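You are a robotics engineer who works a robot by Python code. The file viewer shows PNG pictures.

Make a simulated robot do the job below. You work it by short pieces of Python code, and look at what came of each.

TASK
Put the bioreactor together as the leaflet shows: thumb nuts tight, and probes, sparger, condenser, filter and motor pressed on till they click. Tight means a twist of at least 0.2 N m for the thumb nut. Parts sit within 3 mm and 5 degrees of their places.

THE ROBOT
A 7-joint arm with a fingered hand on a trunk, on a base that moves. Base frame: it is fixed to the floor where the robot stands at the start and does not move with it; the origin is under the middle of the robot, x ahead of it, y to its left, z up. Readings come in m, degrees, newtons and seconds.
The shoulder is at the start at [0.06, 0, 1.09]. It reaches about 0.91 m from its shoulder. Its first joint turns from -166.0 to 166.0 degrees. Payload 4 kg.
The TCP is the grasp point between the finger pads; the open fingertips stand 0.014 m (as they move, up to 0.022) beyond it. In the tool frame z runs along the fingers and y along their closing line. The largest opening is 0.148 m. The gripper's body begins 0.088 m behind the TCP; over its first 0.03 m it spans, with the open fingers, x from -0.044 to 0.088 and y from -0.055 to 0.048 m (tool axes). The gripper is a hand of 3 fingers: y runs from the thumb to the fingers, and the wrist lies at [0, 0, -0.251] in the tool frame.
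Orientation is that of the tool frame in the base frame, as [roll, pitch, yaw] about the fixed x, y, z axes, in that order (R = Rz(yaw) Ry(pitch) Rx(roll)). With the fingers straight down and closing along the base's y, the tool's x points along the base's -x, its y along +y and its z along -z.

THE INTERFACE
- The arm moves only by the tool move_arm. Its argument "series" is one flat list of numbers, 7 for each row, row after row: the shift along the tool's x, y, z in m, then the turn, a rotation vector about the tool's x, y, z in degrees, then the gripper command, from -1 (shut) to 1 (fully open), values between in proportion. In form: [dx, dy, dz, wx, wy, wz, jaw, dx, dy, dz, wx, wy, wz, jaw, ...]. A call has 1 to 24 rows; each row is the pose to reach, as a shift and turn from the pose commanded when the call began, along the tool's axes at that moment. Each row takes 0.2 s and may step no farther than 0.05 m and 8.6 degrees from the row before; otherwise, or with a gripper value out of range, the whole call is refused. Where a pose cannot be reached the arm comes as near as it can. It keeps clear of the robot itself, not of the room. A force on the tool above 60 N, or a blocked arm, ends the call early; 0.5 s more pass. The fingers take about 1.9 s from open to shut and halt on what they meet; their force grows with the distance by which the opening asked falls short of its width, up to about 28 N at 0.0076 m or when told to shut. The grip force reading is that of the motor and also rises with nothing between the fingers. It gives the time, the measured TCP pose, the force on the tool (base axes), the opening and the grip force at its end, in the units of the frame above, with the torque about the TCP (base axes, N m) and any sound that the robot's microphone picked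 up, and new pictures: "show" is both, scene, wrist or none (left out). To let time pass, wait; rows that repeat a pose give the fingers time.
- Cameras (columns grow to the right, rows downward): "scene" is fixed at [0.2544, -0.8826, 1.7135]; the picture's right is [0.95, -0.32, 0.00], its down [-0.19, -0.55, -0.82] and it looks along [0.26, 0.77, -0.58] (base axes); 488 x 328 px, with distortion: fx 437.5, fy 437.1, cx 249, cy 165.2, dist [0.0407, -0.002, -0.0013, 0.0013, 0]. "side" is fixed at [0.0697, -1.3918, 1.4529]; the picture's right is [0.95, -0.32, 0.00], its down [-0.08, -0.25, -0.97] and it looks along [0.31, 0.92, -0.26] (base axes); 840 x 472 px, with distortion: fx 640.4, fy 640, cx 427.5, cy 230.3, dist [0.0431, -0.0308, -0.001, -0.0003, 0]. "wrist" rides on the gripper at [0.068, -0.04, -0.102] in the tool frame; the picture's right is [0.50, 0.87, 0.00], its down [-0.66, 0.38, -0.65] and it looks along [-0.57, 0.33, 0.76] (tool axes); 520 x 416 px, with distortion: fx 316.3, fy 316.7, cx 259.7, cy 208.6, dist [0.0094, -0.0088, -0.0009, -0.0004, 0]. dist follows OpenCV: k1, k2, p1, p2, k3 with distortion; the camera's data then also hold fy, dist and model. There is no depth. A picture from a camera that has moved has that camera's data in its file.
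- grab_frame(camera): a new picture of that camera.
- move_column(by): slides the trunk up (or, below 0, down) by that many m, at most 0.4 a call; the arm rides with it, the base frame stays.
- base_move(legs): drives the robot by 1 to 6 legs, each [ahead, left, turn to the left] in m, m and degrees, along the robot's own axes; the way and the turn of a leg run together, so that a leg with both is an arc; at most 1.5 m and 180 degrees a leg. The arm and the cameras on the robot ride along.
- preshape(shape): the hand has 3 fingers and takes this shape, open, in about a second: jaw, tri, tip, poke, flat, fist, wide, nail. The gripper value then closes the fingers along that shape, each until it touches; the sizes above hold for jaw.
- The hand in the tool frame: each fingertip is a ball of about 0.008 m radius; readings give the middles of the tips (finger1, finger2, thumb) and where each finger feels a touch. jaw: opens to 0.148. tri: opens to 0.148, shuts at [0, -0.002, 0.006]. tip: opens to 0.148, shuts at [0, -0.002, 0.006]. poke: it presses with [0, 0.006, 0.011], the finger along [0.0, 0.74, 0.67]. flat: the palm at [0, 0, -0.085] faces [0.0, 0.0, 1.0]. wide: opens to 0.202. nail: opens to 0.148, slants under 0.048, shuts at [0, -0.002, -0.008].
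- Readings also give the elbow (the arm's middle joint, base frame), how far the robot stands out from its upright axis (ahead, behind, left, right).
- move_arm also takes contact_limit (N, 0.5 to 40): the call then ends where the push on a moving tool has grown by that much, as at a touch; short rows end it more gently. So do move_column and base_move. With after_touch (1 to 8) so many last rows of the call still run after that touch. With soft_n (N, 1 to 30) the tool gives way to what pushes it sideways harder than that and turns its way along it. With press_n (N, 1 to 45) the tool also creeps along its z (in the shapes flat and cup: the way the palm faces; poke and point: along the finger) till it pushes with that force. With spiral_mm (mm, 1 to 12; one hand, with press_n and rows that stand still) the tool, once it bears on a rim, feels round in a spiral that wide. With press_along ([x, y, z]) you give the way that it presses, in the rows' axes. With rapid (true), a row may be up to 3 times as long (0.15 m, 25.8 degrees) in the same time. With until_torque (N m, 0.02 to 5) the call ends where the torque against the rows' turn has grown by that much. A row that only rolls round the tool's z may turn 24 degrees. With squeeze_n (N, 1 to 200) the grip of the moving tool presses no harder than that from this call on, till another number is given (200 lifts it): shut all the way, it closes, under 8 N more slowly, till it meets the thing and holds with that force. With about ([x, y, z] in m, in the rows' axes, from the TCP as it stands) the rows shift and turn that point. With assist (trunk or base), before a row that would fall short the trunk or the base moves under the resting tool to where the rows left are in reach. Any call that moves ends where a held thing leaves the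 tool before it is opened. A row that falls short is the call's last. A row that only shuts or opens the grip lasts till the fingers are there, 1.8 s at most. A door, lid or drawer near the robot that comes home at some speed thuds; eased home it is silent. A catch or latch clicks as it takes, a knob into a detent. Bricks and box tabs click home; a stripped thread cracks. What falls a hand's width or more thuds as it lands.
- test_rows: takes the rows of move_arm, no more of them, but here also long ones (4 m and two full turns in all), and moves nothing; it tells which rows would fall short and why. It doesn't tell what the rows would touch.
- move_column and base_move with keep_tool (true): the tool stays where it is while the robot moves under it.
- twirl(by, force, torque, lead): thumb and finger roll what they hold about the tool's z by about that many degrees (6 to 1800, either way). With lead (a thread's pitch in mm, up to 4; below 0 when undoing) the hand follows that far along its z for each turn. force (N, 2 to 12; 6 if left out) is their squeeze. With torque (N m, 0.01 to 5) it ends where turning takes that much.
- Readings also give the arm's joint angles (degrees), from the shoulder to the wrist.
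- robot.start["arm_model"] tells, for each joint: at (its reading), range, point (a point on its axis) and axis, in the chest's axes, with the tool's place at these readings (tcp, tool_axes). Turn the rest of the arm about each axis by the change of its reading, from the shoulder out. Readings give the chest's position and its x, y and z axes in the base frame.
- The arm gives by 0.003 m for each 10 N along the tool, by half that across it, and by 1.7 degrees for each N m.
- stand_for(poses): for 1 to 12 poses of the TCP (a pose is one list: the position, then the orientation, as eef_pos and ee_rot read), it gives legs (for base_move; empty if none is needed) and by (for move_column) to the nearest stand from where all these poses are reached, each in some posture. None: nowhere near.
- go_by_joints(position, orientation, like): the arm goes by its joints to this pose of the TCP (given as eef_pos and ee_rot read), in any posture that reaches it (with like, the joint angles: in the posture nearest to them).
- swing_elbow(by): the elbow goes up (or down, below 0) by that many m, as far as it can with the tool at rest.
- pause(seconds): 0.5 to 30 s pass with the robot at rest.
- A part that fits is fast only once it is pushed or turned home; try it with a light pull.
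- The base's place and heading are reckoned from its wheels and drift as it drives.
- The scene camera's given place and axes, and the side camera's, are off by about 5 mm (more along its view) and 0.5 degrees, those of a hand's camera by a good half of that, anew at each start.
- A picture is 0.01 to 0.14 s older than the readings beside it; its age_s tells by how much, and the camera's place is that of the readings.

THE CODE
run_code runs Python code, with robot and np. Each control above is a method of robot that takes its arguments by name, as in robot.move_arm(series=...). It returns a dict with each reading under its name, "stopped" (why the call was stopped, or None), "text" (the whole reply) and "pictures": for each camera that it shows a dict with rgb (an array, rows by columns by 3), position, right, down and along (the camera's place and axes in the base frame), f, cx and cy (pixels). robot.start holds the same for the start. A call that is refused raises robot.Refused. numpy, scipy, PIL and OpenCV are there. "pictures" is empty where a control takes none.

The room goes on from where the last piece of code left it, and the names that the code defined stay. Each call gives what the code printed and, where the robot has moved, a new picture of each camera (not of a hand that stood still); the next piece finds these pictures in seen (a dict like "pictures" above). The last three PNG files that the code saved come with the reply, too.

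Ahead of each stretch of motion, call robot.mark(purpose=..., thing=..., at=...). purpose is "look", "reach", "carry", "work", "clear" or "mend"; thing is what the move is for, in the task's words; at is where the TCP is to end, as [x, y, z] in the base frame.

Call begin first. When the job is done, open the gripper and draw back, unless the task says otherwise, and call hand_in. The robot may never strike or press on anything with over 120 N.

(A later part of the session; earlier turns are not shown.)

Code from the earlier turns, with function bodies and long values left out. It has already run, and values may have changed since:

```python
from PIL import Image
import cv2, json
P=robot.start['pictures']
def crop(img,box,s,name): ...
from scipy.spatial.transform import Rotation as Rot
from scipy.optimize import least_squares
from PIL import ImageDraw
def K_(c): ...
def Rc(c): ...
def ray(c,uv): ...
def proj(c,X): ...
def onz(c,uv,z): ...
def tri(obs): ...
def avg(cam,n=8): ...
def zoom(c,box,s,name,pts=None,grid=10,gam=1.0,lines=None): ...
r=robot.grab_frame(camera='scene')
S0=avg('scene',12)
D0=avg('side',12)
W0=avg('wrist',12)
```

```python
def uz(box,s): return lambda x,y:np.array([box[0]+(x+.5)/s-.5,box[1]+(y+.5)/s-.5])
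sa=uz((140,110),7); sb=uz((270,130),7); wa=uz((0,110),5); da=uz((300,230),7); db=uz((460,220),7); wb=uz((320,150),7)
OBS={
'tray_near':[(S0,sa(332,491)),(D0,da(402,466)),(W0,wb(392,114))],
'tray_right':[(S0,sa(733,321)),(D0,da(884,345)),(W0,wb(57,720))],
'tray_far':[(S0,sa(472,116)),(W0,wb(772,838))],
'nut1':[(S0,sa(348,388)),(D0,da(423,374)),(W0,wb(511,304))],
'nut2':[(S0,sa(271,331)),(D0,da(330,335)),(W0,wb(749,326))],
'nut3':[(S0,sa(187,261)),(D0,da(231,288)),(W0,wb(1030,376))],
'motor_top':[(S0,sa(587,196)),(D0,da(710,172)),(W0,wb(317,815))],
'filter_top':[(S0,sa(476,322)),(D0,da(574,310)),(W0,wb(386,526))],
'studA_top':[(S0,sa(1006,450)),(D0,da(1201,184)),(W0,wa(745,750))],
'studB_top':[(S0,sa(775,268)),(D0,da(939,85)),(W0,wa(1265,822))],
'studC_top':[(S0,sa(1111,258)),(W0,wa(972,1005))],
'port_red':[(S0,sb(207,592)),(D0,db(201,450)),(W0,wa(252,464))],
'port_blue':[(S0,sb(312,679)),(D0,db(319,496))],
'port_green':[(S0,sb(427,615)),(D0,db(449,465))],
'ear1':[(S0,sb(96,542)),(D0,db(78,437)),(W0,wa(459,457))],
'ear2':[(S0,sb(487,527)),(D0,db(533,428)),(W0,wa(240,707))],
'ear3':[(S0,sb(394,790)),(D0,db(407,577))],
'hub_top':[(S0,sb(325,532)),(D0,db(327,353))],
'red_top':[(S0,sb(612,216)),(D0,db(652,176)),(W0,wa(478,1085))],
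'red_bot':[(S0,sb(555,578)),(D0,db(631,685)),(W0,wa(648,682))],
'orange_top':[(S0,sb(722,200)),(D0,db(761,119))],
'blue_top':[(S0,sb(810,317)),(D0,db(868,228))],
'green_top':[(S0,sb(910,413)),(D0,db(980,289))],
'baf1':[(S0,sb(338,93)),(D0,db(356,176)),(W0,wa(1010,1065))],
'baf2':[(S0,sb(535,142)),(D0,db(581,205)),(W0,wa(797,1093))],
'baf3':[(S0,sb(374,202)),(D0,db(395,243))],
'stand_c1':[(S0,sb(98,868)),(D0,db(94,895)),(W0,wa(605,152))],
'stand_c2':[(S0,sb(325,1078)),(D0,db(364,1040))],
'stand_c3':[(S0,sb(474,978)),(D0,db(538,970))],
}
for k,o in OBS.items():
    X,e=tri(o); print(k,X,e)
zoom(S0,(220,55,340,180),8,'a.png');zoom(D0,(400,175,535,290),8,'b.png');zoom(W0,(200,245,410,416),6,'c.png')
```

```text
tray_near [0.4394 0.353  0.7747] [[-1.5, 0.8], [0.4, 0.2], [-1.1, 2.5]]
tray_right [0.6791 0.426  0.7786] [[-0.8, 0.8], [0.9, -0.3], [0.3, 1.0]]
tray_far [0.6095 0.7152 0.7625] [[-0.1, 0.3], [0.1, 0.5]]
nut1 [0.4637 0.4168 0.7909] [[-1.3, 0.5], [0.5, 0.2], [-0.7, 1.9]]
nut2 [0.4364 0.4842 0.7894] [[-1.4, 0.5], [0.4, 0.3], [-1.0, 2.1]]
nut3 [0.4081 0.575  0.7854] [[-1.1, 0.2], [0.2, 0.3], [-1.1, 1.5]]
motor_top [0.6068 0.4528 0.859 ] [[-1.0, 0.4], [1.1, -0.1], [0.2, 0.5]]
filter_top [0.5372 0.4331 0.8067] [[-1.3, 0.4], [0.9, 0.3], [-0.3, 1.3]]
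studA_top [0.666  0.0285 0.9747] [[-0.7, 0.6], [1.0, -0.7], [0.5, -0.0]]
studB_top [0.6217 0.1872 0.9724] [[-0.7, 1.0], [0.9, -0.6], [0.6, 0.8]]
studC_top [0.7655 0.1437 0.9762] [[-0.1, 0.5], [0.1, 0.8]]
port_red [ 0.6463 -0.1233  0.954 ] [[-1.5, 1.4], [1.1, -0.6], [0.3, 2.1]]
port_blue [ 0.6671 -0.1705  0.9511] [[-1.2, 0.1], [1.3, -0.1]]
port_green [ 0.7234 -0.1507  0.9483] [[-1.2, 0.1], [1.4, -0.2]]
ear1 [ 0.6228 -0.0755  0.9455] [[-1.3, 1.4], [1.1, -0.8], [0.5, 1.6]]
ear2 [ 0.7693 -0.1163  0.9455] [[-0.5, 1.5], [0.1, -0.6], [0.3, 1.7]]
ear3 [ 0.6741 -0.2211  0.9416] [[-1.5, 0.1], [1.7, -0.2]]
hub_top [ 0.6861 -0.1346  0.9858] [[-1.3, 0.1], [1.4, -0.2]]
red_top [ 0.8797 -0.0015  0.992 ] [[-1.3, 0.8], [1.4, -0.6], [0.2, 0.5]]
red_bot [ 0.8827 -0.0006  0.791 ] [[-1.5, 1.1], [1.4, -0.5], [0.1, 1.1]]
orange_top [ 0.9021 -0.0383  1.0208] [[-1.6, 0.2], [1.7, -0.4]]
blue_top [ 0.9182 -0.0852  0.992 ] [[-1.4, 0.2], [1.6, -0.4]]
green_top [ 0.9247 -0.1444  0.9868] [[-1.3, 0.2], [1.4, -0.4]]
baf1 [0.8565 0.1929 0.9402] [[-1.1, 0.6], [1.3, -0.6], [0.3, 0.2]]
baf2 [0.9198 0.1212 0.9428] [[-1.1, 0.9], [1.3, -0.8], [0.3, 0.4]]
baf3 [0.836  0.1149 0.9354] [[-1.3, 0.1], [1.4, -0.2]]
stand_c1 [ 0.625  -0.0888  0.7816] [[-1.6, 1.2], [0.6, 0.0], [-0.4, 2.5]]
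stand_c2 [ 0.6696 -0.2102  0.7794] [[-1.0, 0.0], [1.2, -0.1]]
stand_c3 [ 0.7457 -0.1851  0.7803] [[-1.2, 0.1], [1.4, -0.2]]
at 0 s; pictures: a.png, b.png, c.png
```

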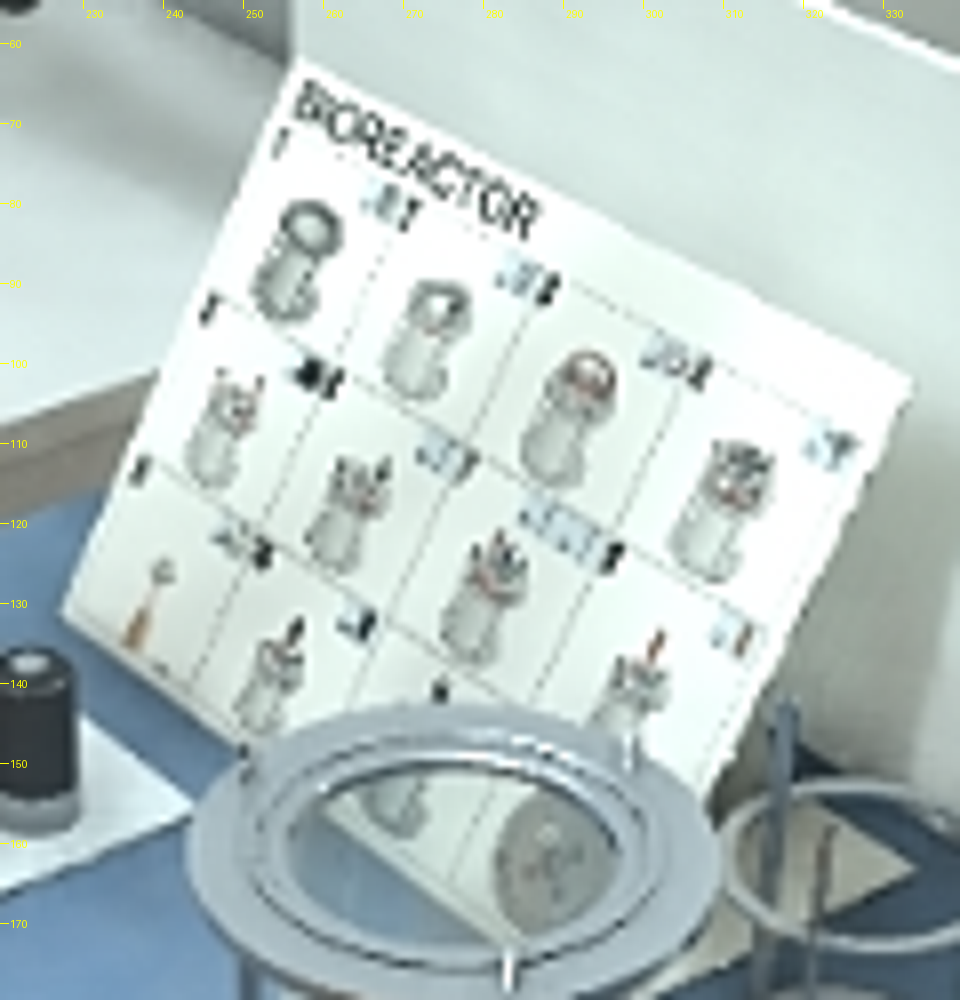

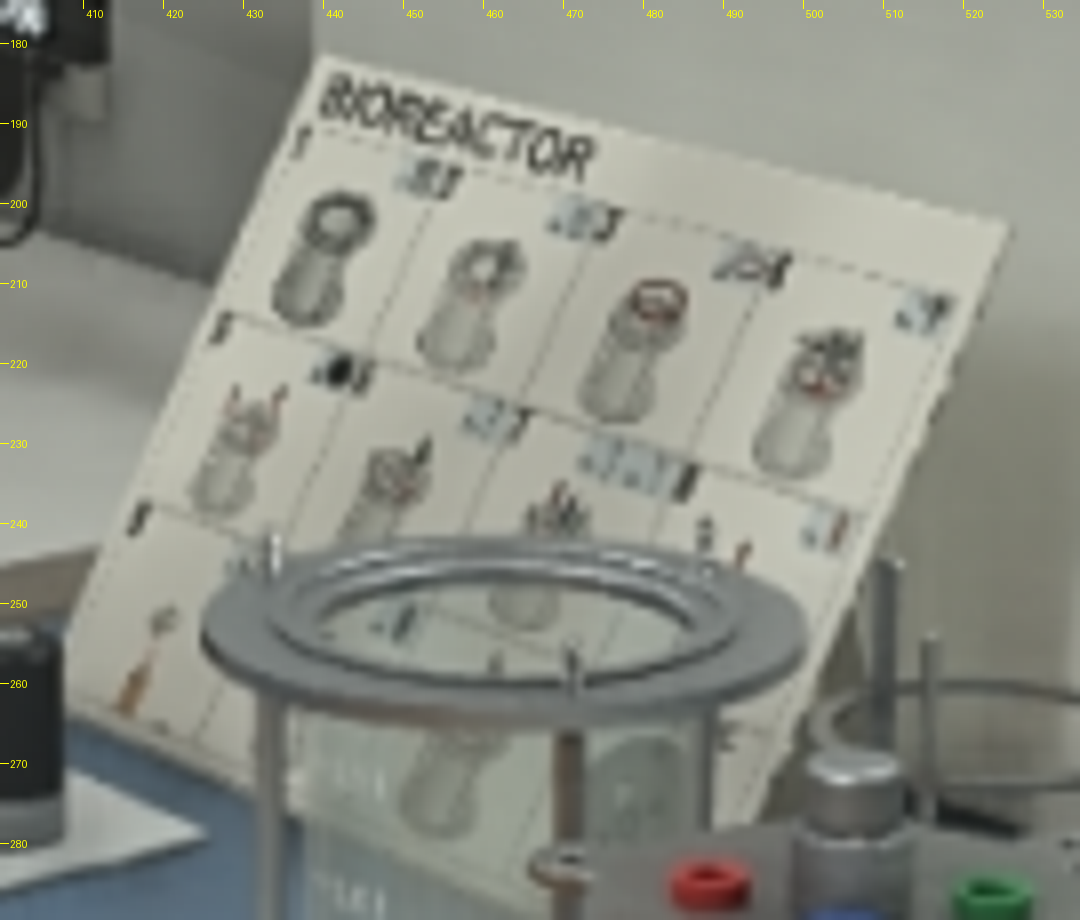

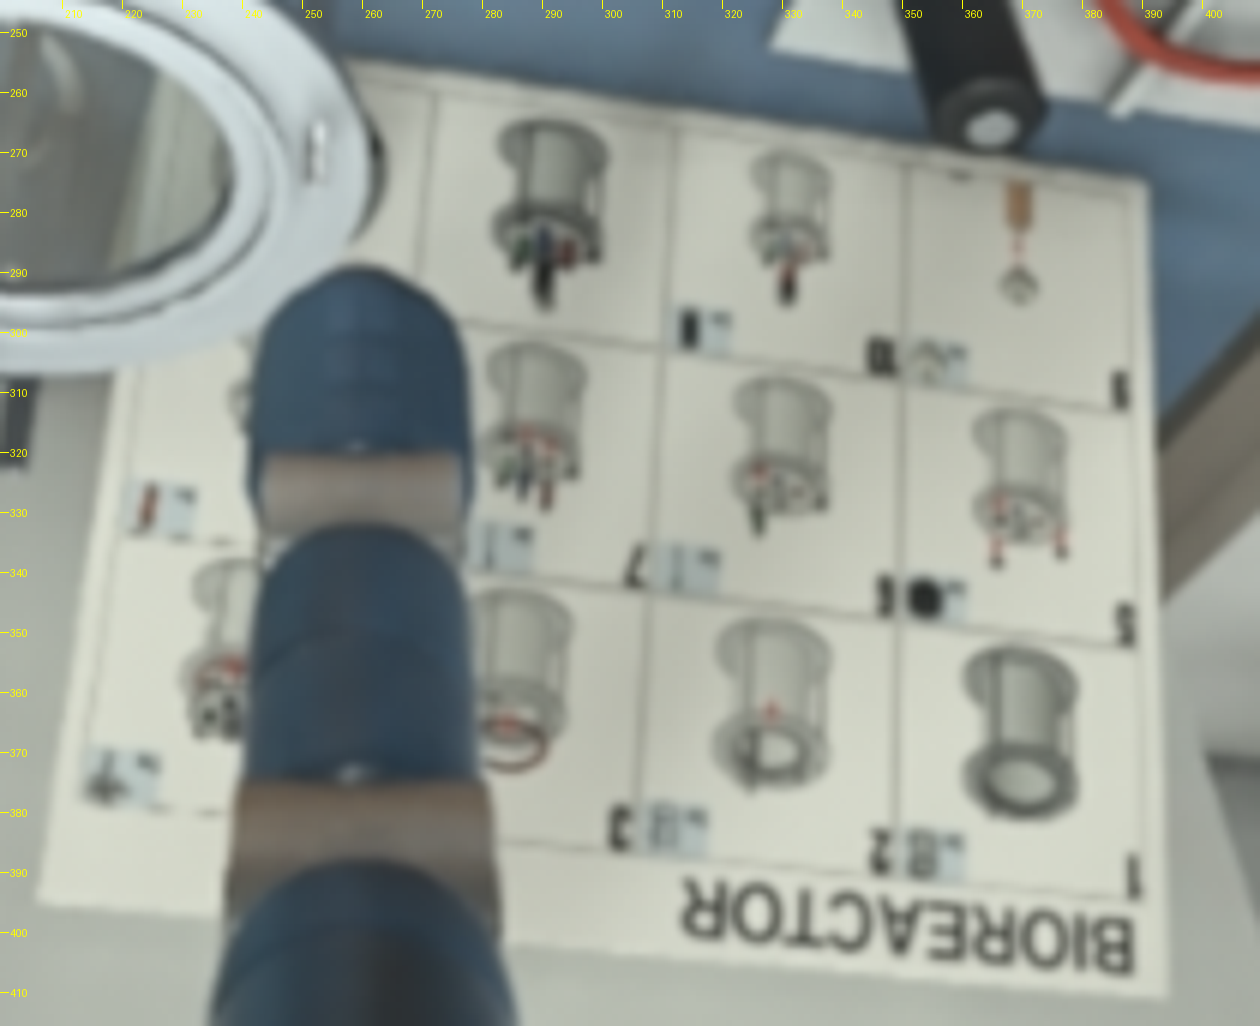

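```python
s2=uz((220,55),8); d2=uz((400,175),8); w2=uz((200,245),6)
OBS['leaf_tl']=[(S0,s2(297,55)),(D0,d2(319,54)),(W0,w2(1167,998))]
OBS['leaf_tr']=[(S0,s2(915,383)),(D0,d2(1011,226)),(W0,w2(36,903))]
OBS['leaf_bl']=[(S0,s2(60,612)),(W0,w2(1150,182))]
def adj(c,p):
    c2=dict(c); R=Rc(c)@Rot.from_rotvec(p[3:]).as_matrix().T
    c2['position']=np.array(c['position'])+p[:3]; c2['right'],c2['down'],c2['along']=R; return c2
def ba0():
    cams=[S0,D0,W0]; names=list(OBS); X0=np.array([tri(OBS[n])[0] for n in names])
    def res(p):
        cs=[adj(c,p[6*i:6*i+6]) for i,c in enumerate(cams)]; X=p[18:].reshape(-1,3); r=[]
        for n,x in zip(names,X):
            for c,uv in OBS[n]:
                i=[k for k in range(3) if cams[k] is c][0]; r+=list((proj(cs[i],x)[0]-uv)/0.4)
        for i,s in enumerate([1,1,.6]):
            r+=list(p[6*i:6*i+3]/(.005*s))+list(p[6*i+3:6*i+6]/np.radians(.4*s))
        return np.array(r)
    s=least_squares(res,np.r_[np.zeros(18),X0.ravel()],loss='soft_l1',x_scale=0.01)
    p=s.x; print(p[:18].reshape(3,6),np.sqrt(np.mean(res(p)**2)))
    return [adj(c,p[6*i:6*i+6]) for i,c in enumerate(cams)],dict(zip(names,p[18:].reshape(-1,3)))
(Sc,Dc,Wc),PT=ba0()
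th=np.radians(20); U=np.array([np.cos(th),np.sin(th),0]); V=np.array([-np.sin(th),np.cos(th),0])
for k,x in PT.items(): print(k,x,'uv',(x@U).round(3),(x@V).round(3))
for uv in [sa(20,272),sa(260,520),sa(640,905)]:
    x=onz(Sc,uv,.775); print(x,x@U,x@V)
zoom(D0,(20,0,420,472),3,'a.png',grid=20);zoom(S0,(0,0,260,328),4,'b.png',grid=20)
```

```text
[[-0.0028  0.0016  0.0013  0.0012  0.0052  0.0033]
 [-0.0028 -0.0001  0.0013  0.0055  0.0032 -0.0003]
 [ 0.0021 -0.0005 -0.001   0.0005 -0.0019  0.0039]] 0.4729514486048792
tray_near [0.43   0.3388 0.7917] uv 0.52 0.171
tray_right [0.6653 0.4112 0.7944] uv 0.766 0.159
tray_far [0.5859 0.6676 0.7963] uv 0.779 0.427
nut1 [0.4532 0.3987 0.8095] uv 0.562 0.22
nut2 [0.4256 0.4615 0.8099] uv 0.558 0.288
nut3 [0.3979 0.5462 0.8085] uv 0.561 0.377
motor_top [0.5929 0.4336 0.876 ] uv 0.705 0.205
filter_top [0.5248 0.4148 0.8249] uv 0.635 0.21
studA_top [0.6582 0.0277 0.982 ] uv 0.628 -0.199
studB_top [0.6113 0.1803 0.9822] uv 0.636 -0.04
studC_top [0.752  0.1399 0.9842] uv 0.755 -0.126
port_red [ 0.6395 -0.1212  0.9593] uv 0.56 -0.333
port_blue [ 0.6559 -0.1762  0.9607] uv 0.556 -0.39
port_green [ 0.7116 -0.1565  0.9577] uv 0.615 -0.39
ear1 [ 0.6158 -0.0744  0.9519] uv 0.553 -0.281
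ear2 [ 0.7613 -0.1141  0.9506] uv 0.676 -0.368
ear3 [ 0.6632 -0.2256  0.9505] uv 0.546 -0.439
hub_top [ 0.6745 -0.1412  0.9953] uv 0.586 -0.363
red_top [ 0.8713 -0.0005  0.9968] uv 0.819 -0.298
red_bot [ 0.8733 -0.      0.798 ] uv 0.821 -0.299
orange_top [ 0.8883 -0.0457  1.0294] uv 0.819 -0.347
blue_top [ 0.9048 -0.0912  1.0001] uv 0.819 -0.395
green_top [ 0.912  -0.149   0.9942] uv 0.806 -0.452
baf1 [0.8455 0.1895 0.9479] uv 0.859 -0.111
baf2 [0.9095 0.1199 0.9491] uv 0.896 -0.198
baf3 [0.8204 0.1026 0.9475] uv 0.806 -0.184
stand_c1 [ 0.6179 -0.0874  0.7889] uv 0.551 -0.293
stand_c2 [ 0.658  -0.2145  0.7899] uv 0.545 -0.427
stand_c3 [ 0.7333 -0.1895  0.7906] uv 0.624 -0.429
leaf_tl [0.7946 0.6444 1.0553] uv 0.967 0.334
leaf_tr [0.9199 0.2464 1.0533] uv 0.949 -0.083
leaf_bl [0.6546 0.6077 0.7917] uv 0.823 0.347
[0.3115 0.6175 0.775 ] 0.5039350710315562 0.4736862208190657
[0.3949 0.3492 0.775 ] 0.49047051922042867 0.19305162033709142
[0.4971 0.0297 0.775 ] 0.4772630493145167 -0.14213437861373726
at 0 s; pictures: a.png, b.png
```

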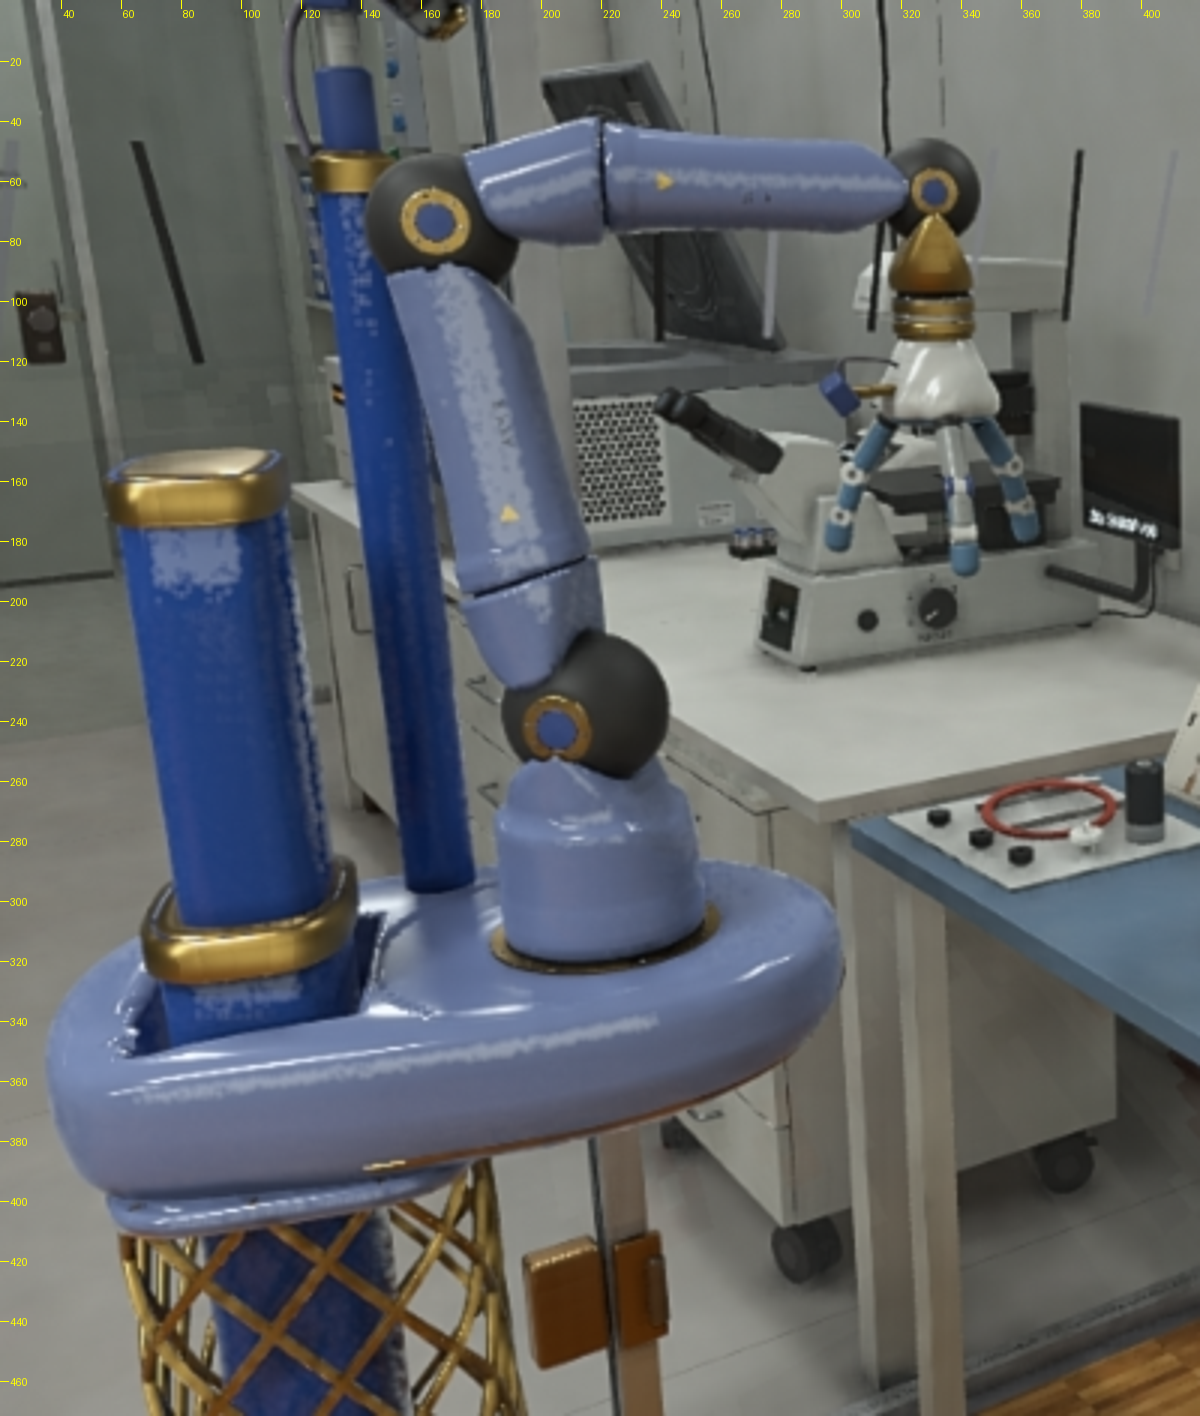

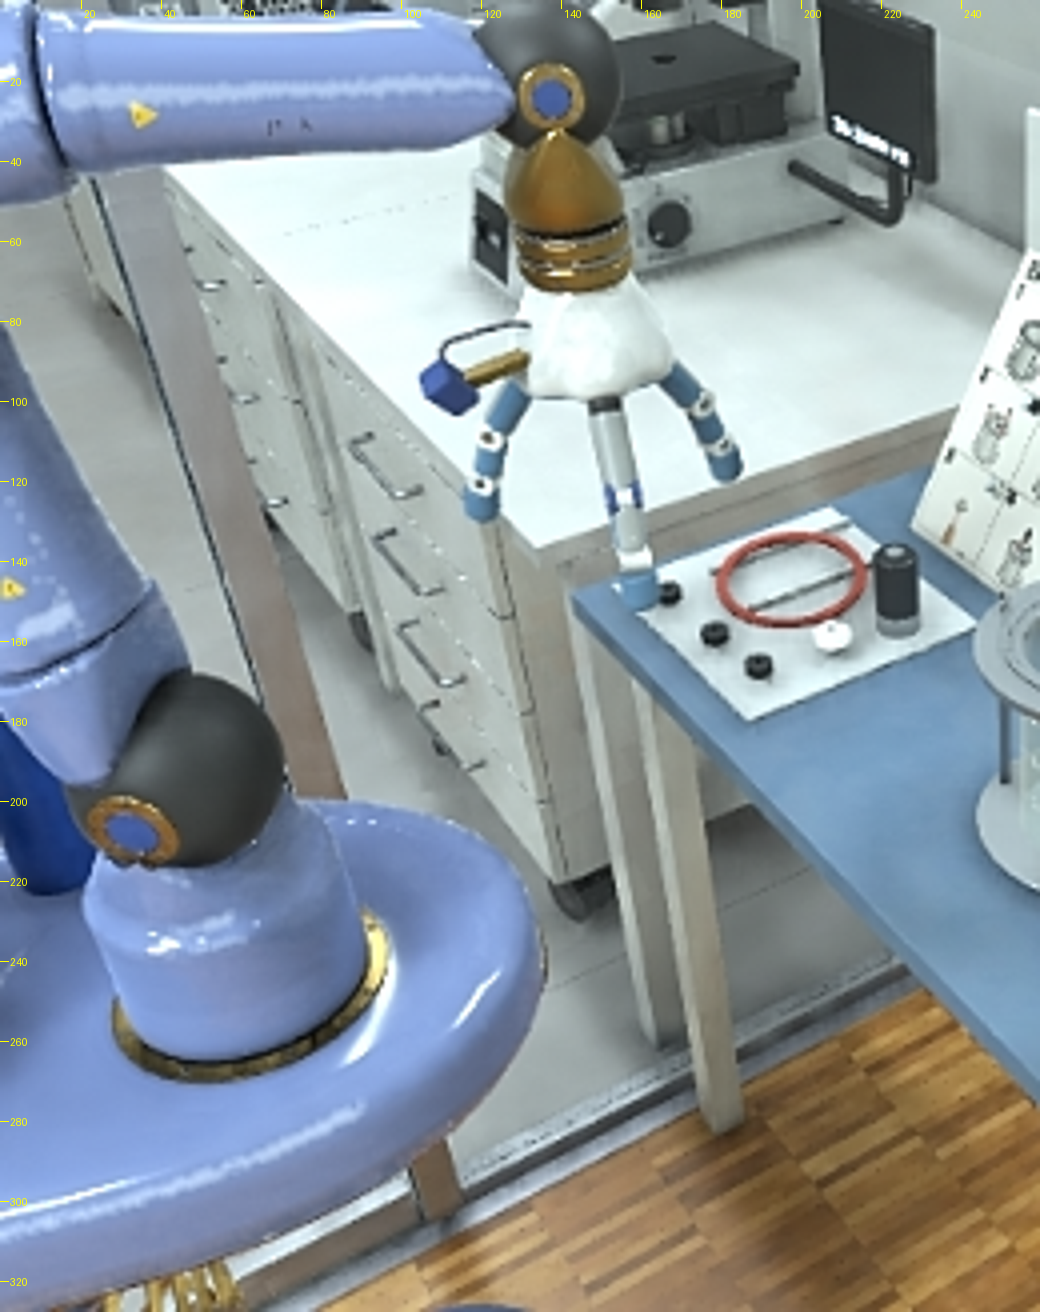

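```python
th=np.radians(17.5); U=np.array([np.cos(th),np.sin(th),0]); V=np.array([-np.sin(th),np.cos(th),0])
def onplane(c,uv,n,d):
    r=ray(c,uv);o=np.array(c['position']);return o+r*(d-o@n)/(r@n)
ey=np.array([0,1.,0])
for y in (0,-.05,.05): print('front',onplane(Dc,(301,320),ey,y),onplane(Sc,(136,240),ey,y))
for y in (-.15,-.2): print('low',onplane(Dc,(200,381),ey,y))
for uv in [sa(20,272),sa(260,520),sa(640,905),(330,328)]:
    x=onz(Sc,uv,.789); print(x,x@U,x@V)
for uv in [(303,274),(420,345),(620,462)]:
    x=onz(Dc,uv,.789); print(x,x@U,x@V)
x=onplane(Dc,(533,440),U,.52); print('leg',x,x@V)
x=onz(Sc,(181,282),0); print('leg',x,x@U,x@V)
for k,x in PT.items(): print(k,'uv',(x@U).round(3),(x@V).round(3))
print(robot.stand_for(poses=[[.858,.137,1.14,180,0,180],[.912,-.145,1.13,180,0,180],[.53,.555,.8,180,0,180],[.674,.116,1.17,180,0,180]]))
zoom(D0,(280,280,700,472),3,'a.png',grid=20,gam=.7)
```

```text
front [0.227 0.    0.88 ] [0.2303 0.     0.8859]
front [ 0.2213 -0.05    0.9007] [ 0.2315 -0.05    0.9329]
front [0.2328 0.05   0.8594] [0.2291 0.05   0.8388]
low [ 0.0069 -0.15    0.8408]
low [ 0.0093 -0.2     0.8655]
[0.3106 0.5952 0.789 ] 0.4752299885871331 0.4741970681092611
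[0.3927 0.3308 0.789 ] 0.47403739537225703 0.19742746773644448
[0.4934 0.0161 0.789 ] 0.4754418660614555 -0.1330187178499382
[ 0.6315 -0.344   0.789 ] 0.4988163116030395 -0.517936183201985
[0.3112 0.6028 0.789 ] 0.47802741845694274 0.48133302934972544
[ 0.5029 -0.0315  0.789 ] 0.4701091183758793 -0.18128549802761637
[ 0.6821 -0.5843  0.789 ] 0.47481506662220263 -0.7624117327202826
leg [ 0.6513 -0.3365  0.6855] -0.5167517644138149
leg [0.3821 0.5776 0.    ] 0.5380864115840797 0.43595860223562205
tray_near uv 0.512 0.194
tray_right uv 0.758 0.192
tray_far uv 0.76 0.461
nut1 uv 0.552 0.244
nut2 uv 0.545 0.312
nut3 uv 0.544 0.401
motor_top uv 0.696 0.235
filter_top uv 0.625 0.238
studA_top uv 0.636 -0.171
studB_top uv 0.637 -0.012
studC_top uv 0.759 -0.093
port_red uv 0.574 -0.308
port_blue uv 0.573 -0.365
port_green uv 0.632 -0.363
ear1 uv 0.565 -0.256
ear2 uv 0.692 -0.338
ear3 uv 0.565 -0.415
hub_top uv 0.601 -0.337
red_top uv 0.831 -0.262
red_bot uv 0.833 -0.263
orange_top uv 0.833 -0.311
blue_top uv 0.836 -0.359
green_top uv 0.825 -0.416
baf1 uv 0.863 -0.073
baf2 uv 0.903 -0.159
baf3 uv 0.813 -0.149
stand_c1 uv 0.563 -0.269
stand_c2 uv 0.563 -0.402
stand_c3 uv 0.642 -0.401
leaf_tl uv 0.952 0.376
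leaf_tr uv 0.951 -0.042
leaf_bl uv 0.807 0.383
{'stopped': None, 'text': 'legs: [[0.375, 0.075, 0.0]]\nby: 0.0', 'legs': [[0.375, 0.075, 0.0]], 'by': 0.0, 'pictures': {}}
at 0 s; pictures: scene, wrist, side, a.png
```

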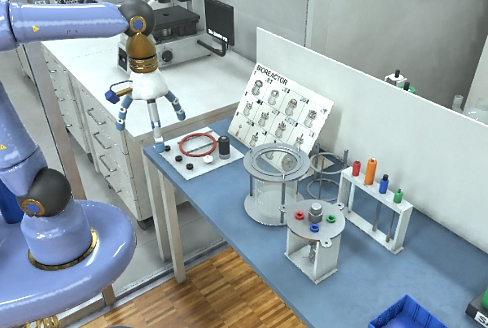

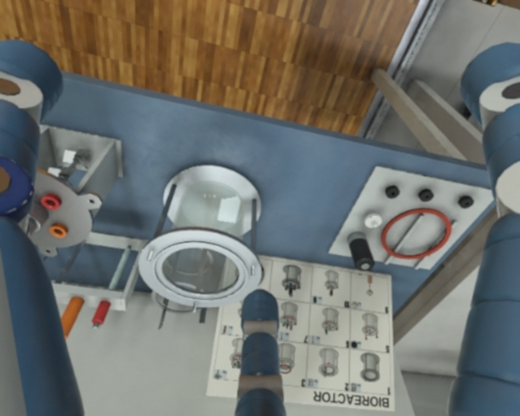

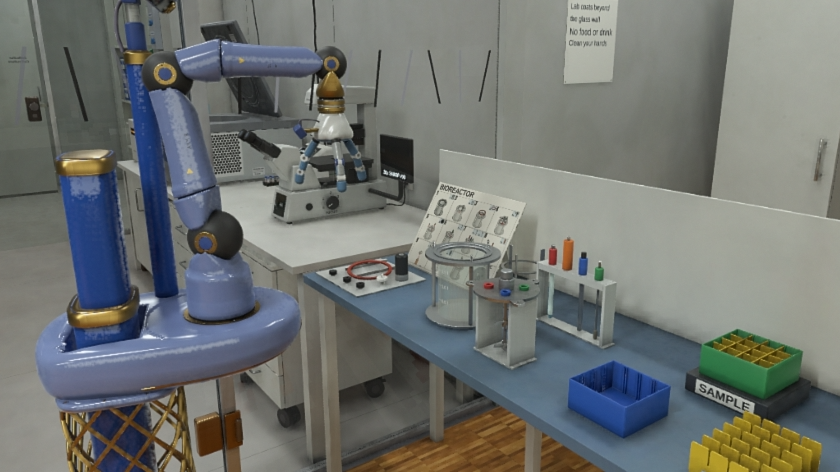

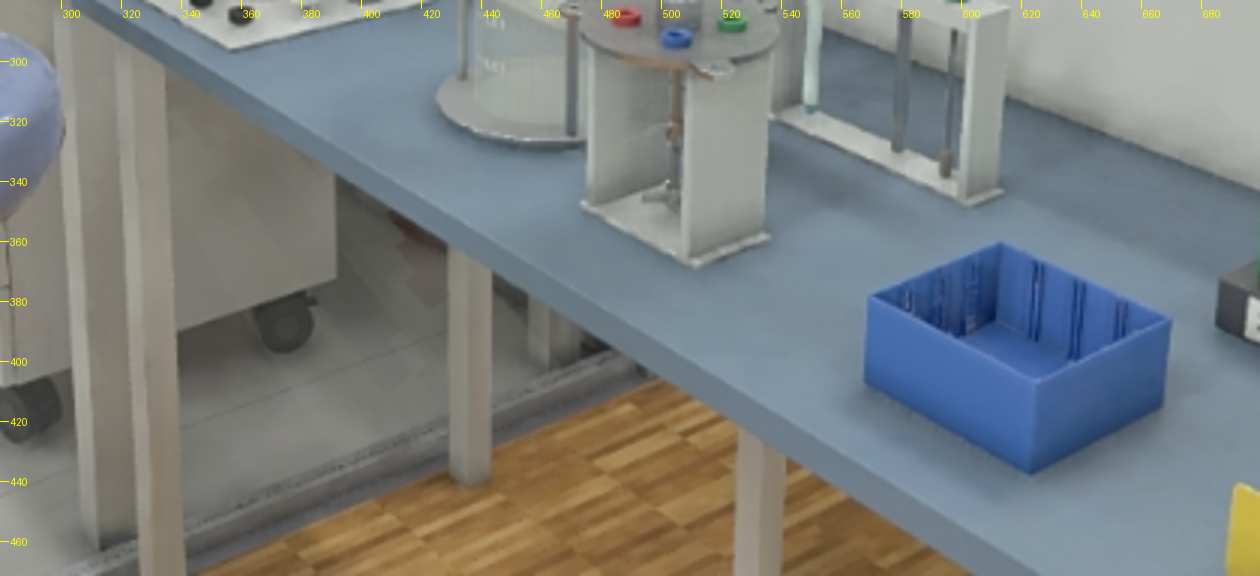

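```python
LOG=[]
def show(r,keys=('time_s','eef_pos','ee_rot','wrist_force','moment','opening','grip_force','stopped')):
    print({k:r.get(k) for k in keys})
last=robot.start
robot.mark(purpose='reach',thing='bioreactor parts on the bench',at=[0.585,0.087,1.245])
r=robot.move_column(by=0.055); show(r)
r=robot.base_move(legs=[[0.273,-0.082,17.3]]); print(r['text']); last=r
```

```text
{'time_s': 1.3, 'eef_pos': [0.3242, 0.0261, 1.2479], 'ee_rot': [-179.9, 0.0, 180.0], 'wrist_force': [-0.1, -0.7, -0.3], 'moment': [0.0, -0.01, 0.0], 'opening': 0.1478, 'grip_force': 0.0, 'stopped': None}
time_s: 3.9
eef_pos: [0.5747, 0.0793, 1.2471]
ee_rot: [-180.0, -0.1, -162.9]
wrist_force: [0.8, -0.3, 0.4]
moment: [-0.01, -0.02, 0.0]
opening: 0.1478
grip_force: 0.2
shape: jaw
fingertips: [[0.0715, 0.0413, 0.0059], [-0.0711, 0.04, 0.0059], [0.0008, -0.0816, 0.0055]]
joint angles: [22.8, -18.0, 20.8, 109.2, 6.3, 87.8, -93.2]
elbow: [0.2605, -0.0015, 1.4731]
trunk travel left (down, up): [-0.58, 0.01]
robot x, y, heading: [0.2704, -0.0413, 16.9]
stands out: [0.406, 0.334, 0.328, 0.3]
chest position: [0.2736, -0.0402, 1.1437]
chest axes: [[0.9566, 0.2916, -0.0003], [-0.2916, 0.9566, 0.0], [0.0002, 0.0001, 1.0]]
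at 4 s; pictures: scene, wrist, side
```

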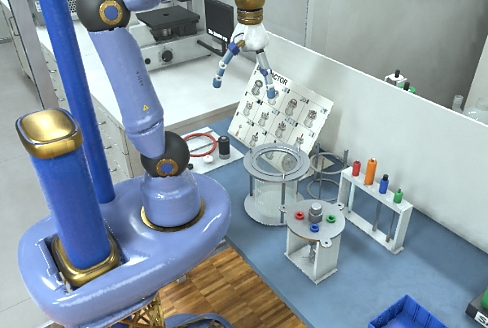

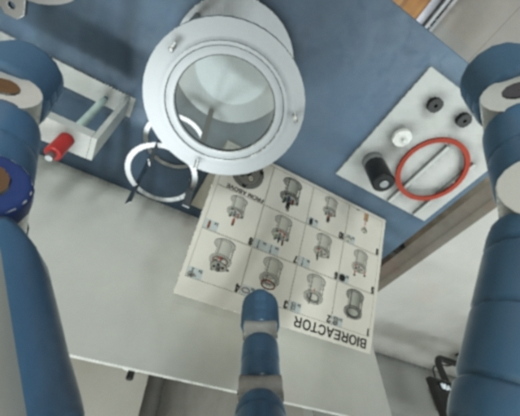

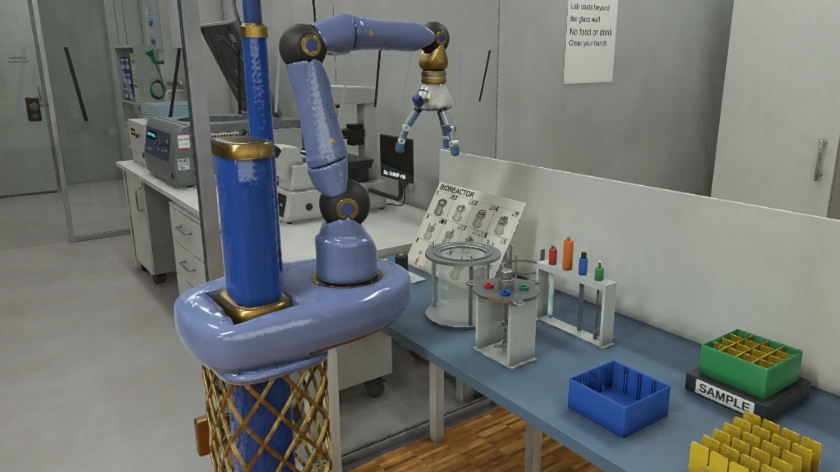

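```python
W1=avg('wrist',12); S1=avg('scene',8); D1=avg('side',8); R1=last
zoom(W1,(110,0,320,220),6,'a.png');zoom(W1,(320,50,500,230),7,'c.png')
def rect_leaf(c,name,s=1400):
    tl,tr,bl=PT['leaf_tl'],PT['leaf_tr'],PT['leaf_bl']
    h=int(s*np.linalg.norm(bl-tl)/np.linalg.norm(tr-tl))
    a,b=np.meshgrid(np.linspace(-.04,1.04,s),np.linspace(-.04,1.04,h))
    X=tl+a.reshape(-1,1)*(tr-tl)+b.reshape(-1,1)*(bl-tl)
    Y=(X-c['position'])@Rc(c).T; x=Y[:,0]/Y[:,2]; y=Y[:,1]/Y[:,2]; r2=x*x+y*y; k=c['dist']; f=1+k[0]*r2+k[1]*r2*r2
    u=(c['f']*x*f+c['cx']).reshape(h,s).astype(np.float32); v=(c['fy']*y*f+c['cy']).reshape(h,s).astype(np.float32)
    im=cv2.remap(c['rgb'],u,v,cv2.INTER_CUBIC); Image.fromarray(im).save(name); return im
rect_leaf(W1,'b.png');
```

```text
at 4 s; pictures: a.png, c.png, b.png
```

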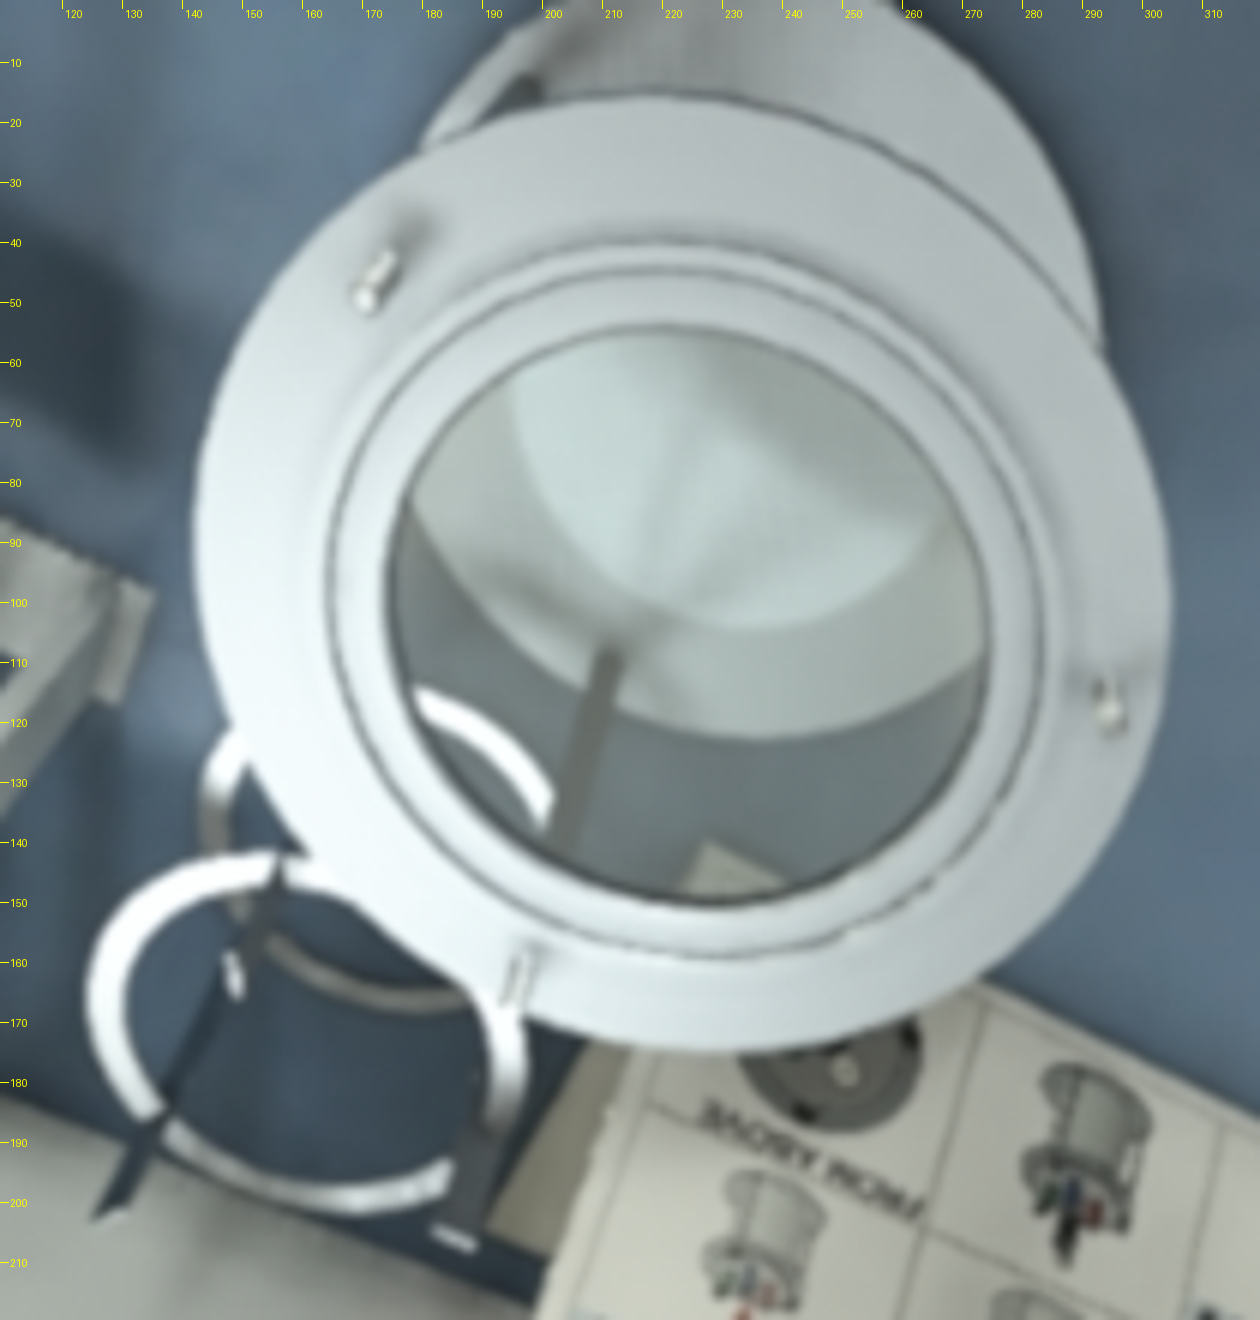

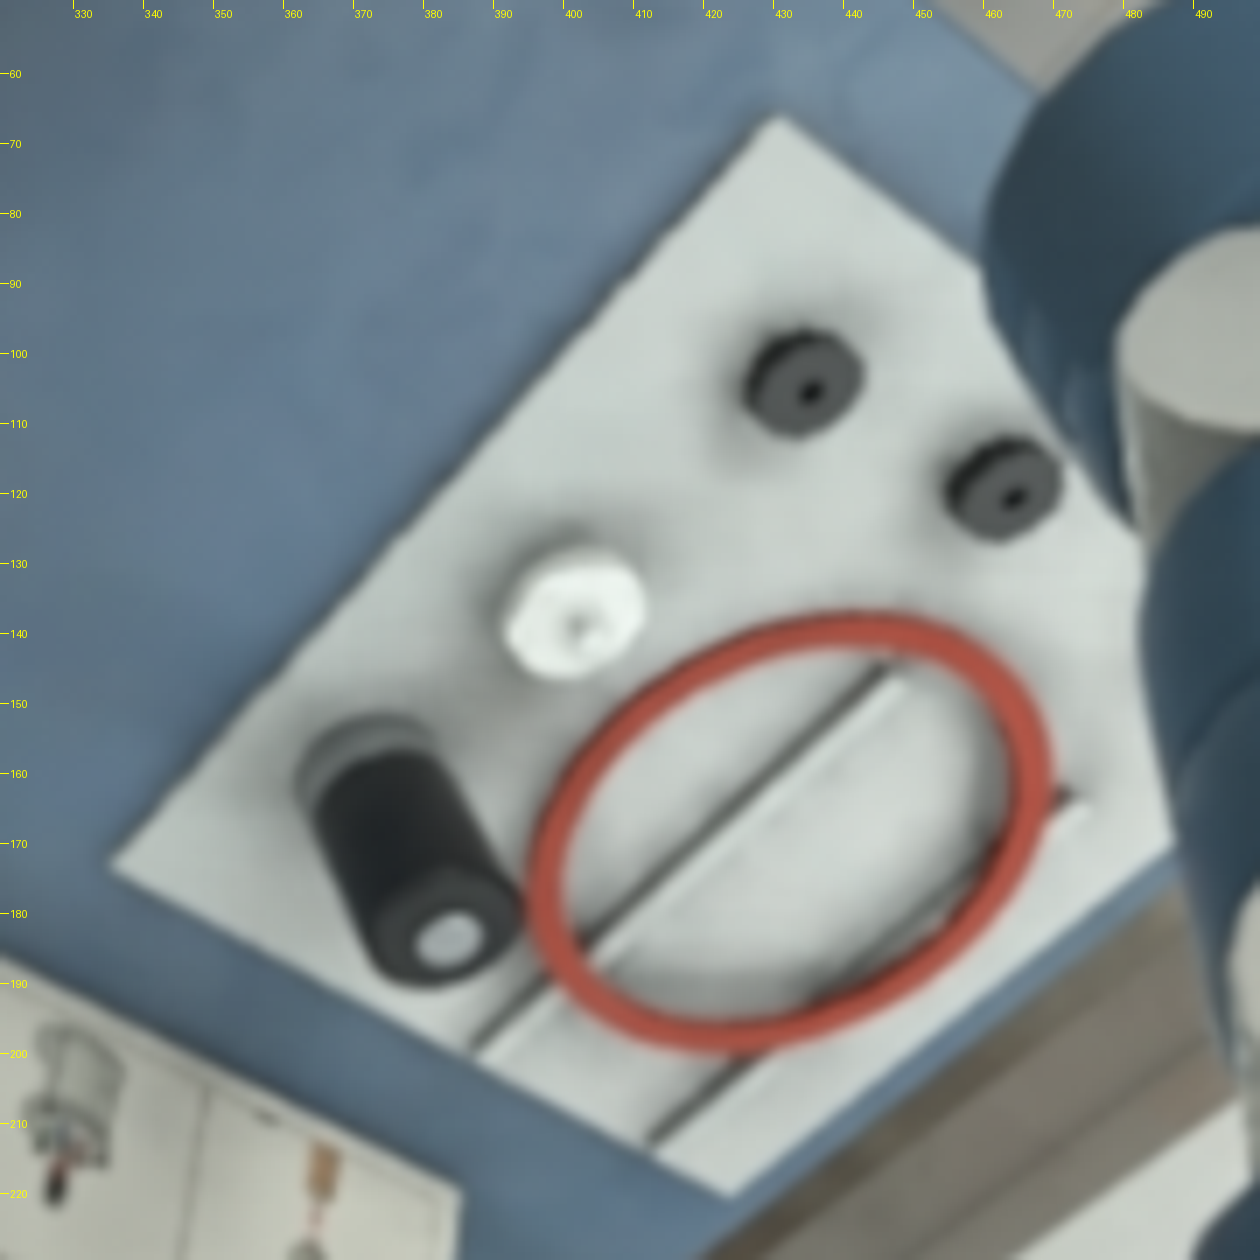

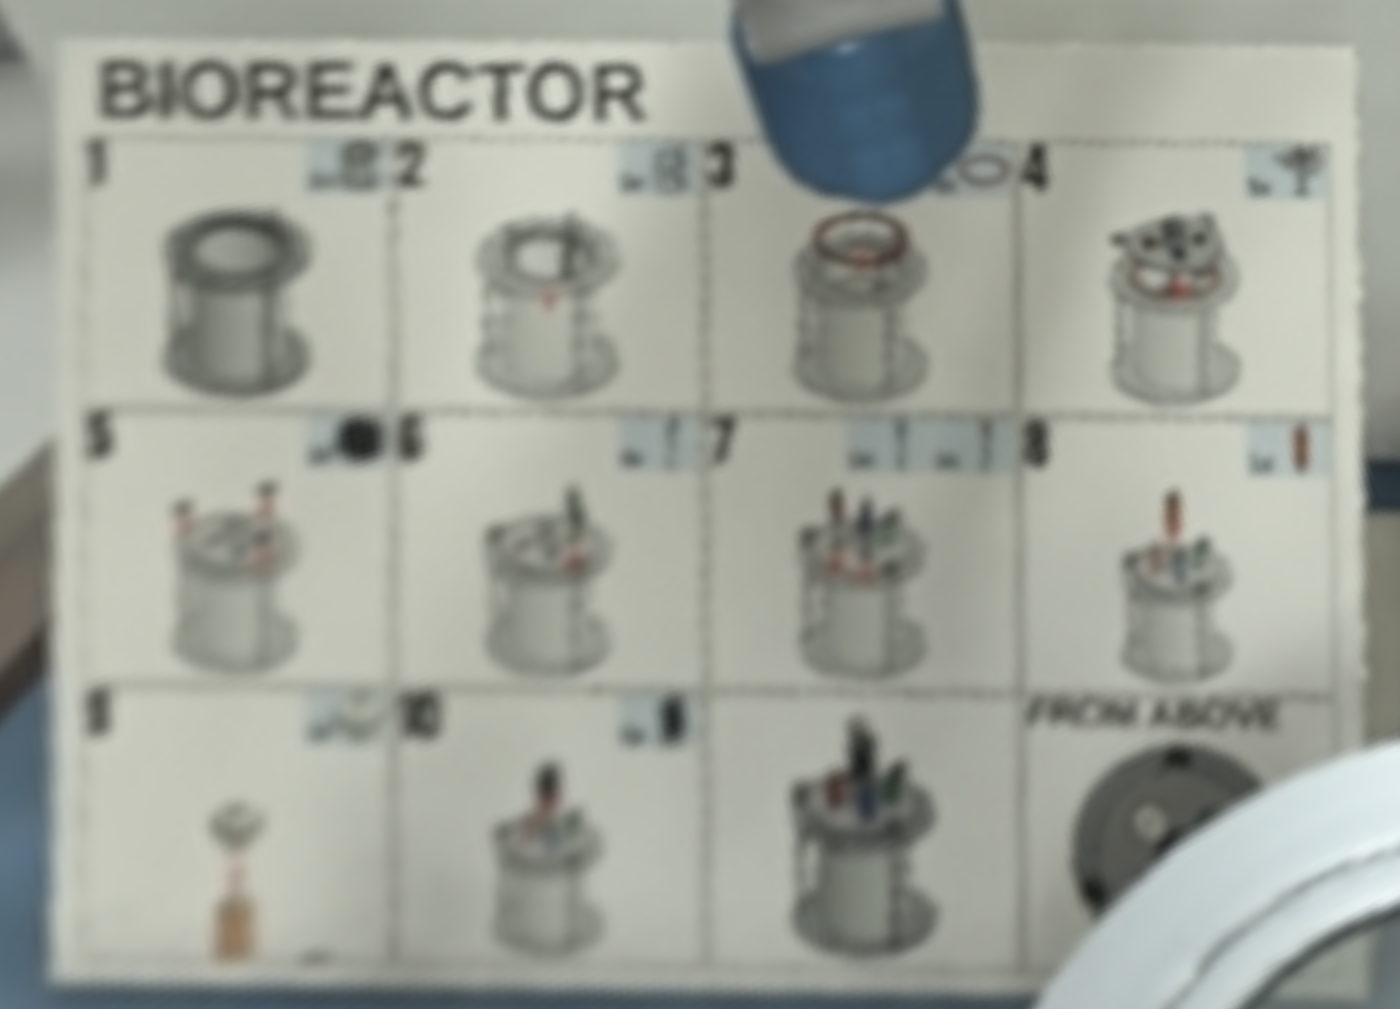

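```python
from scipy.interpolate import PchipInterpolator, CubicSpline
def pose(r): return np.array(r['eef_pos'],float), Rot.from_euler('xyz',r['ee_rot'],degrees=True)
def down(yaw): return Rot.from_euler('xyz',[180,0,yaw],degrees=True)
JAW=1.0
def make_rows(wps,r0=None,step=0.04,astep=7.0,nmin=2,jaw0=None,ease=True):
    """wps: list of (pos,Rot,jaw); smooth path through them, rows relative to present pose"""
    p0,q0=pose(r0 or last); j0=JAW if jaw0 is None else jaw0
    Y=[np.r_[p0,0,0,0,j0]]
    for p,q,j in wps:
        rv=(q0.inv()*q).as_rotvec(degrees=True) if q is not None else Y[-1][3:6]
        Y.append(np.r_[np.array(p,float),rv,Y[-1][6] if j is None else j])
    Y=np.array(Y); d=np.diff(Y,axis=0)
    seg=np.maximum.reduce([np.linalg.norm(d[:,:3],axis=1)/step,np.linalg.norm(d[:,3:6],axis=1)/astep,np.abs(d[:,6])/0.25,np.full(len(d),1e-3)])
    s=np.r_[0,np.cumsum(seg)]; f=PchipInterpolator(s,Y,axis=0)
    n=max(nmin,int(np.ceil(s[-1]*(1.1 if ease else 1))))
    while True:
        t=np.arange(1,n+1)/n
        if ease: t=0.6*t+0.4*(3*t*t-2*t**3)
        Z=f(t*s[-1]); ZZ=np.vstack([Y[0],Z]); dd=np.diff(ZZ,axis=0)
        if np.linalg.norm(dd[:,:3],axis=1).max()<0.049 and np.linalg.norm(dd[:,3:6],axis=1).max()<8.4: break
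        n+=1
    rows=np.c_[q0.inv().apply(Z[:,:3]-p0),Z[:,3:6],np.clip(Z[:,6],-1,1)]
    return rows
def run(rows,quiet=False,**kw):
    global last,JAW
    rows=np.array(rows,float).reshape(-1,7)
    r=robot.move_arm(series=[float(x) for x in rows.ravel()],**kw); last=r; JAW=float(rows[-1,6]); LOG.append(r['text'])
    if not quiet: brief(r)
    return r
STD=('time_s','eef_pos','ee_rot','wrist_force','moment','opening','grip_force')
def brief(r):
    skip=('shape','elbow','trunk travel','robot x','stands out','chest','fingertips')
    print(' | '.join(l for l in r['text'].split('\n') if not l.startswith(skip)))
def go(wps,step=0.04,astep=7.0,nmin=2,ease=True,hold=0,**kw):
    rows=make_rows(wps,step=step,astep=astep,nmin=nmin,ease=ease)
    if hold: rows=np.vstack([rows]+[rows[-1:]]*hold)
    assert len(rows)<=24,len(rows)
    return run(rows,**kw)
def test(wps,**k):
    rows=make_rows(wps,**k); print(len(rows),robot.test_rows(series=[float(x) for x in rows.ravel()])['text'])
# wrist camera in tool frame
p,q=pose(R1); CAMP=q.inv().apply(W1['position']-p); CAMR=(q.inv().as_matrix()@Rc(W1).T).T; print(CAMP,CAMR)
p,q=pose(robot.start); print(q.inv().apply(W0['position']-p),(q.inv().as_matrix()@Rc(W0).T).T)
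def camat(p,q):
    c=dict(W1); c['position']=np.array(p)+q.apply(CAMP); c['right'],c['down'],c['along']=q.apply(CAMR); return c
tl,tr,bl=PT['leaf_tl'],PT['leaf_tr'],PT['leaf_bl']
LP=lambda a,b: tl+a*(tr-tl)+b*(bl-tl)
for pos,yaw,tilt in [([.71,.28,1.05],-165,0),([.73,.30,1.05],-170,15),([.74,.30,1.06],-175,15),([.76,.29,1.07],-170,15)]:
    az=np.radians(yaw+180+30); q=Rot.from_rotvec(-np.radians(tilt)*np.array([-np.sin(az),np.cos(az),0]))*down(yaw)
    c=camat(pos,q); print(pos,yaw,tilt,c['position'],proj(c,[LP(0,0),LP(1,0),LP(0,1),LP(1,1),LP(.38,.25),LP(.86,.85)]).round().tolist())
```

```text
[ 0.0693 -0.0394 -0.1016] [[ 0.4977  0.8673  0.0001]
 [-0.6557  0.3763 -0.6545]
 [-0.5677  0.3257  0.7561]]
[ 0.0692 -0.0403 -0.1005] [[ 0.5003  0.8658 -0.0033]
 [-0.6569  0.3771 -0.6529]
 [-0.564   0.3288  0.7574]]
[0.71, 0.28, 1.05] -165 0 [0.6532 0.224  1.1516] [[448.0, 434.0], [-2.0, 346.0], [451.0, 187.0], [163.0, 36.0], [336.0, 324.0], [203.0, 95.0]]
[0.73, 0.3, 1.05] -170 15 [0.6505 0.234  1.1275] [[461.0, 344.0], [24.0, 294.0], [491.0, 93.0], [135.0, -77.0], [353.0, 252.0], [193.0, 2.0]]
[0.74, 0.3, 1.06] -175 15 [0.6551 0.2412 1.1375] [[499.0, 328.0], [56.0, 283.0], [519.0, 62.0], [143.0, -80.0], [377.0, 234.0], [203.0, -8.0]]
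[0.76, 0.29, 1.07] -170 15 [0.6805 0.224  1.1475] [[487.0, 321.0], [60.0, 257.0], [514.0, 71.0], [167.0, -112.0], [381.0, 225.0], [224.0, -31.0]]
at 4 s; pictures: none, as the robot has not moved
```

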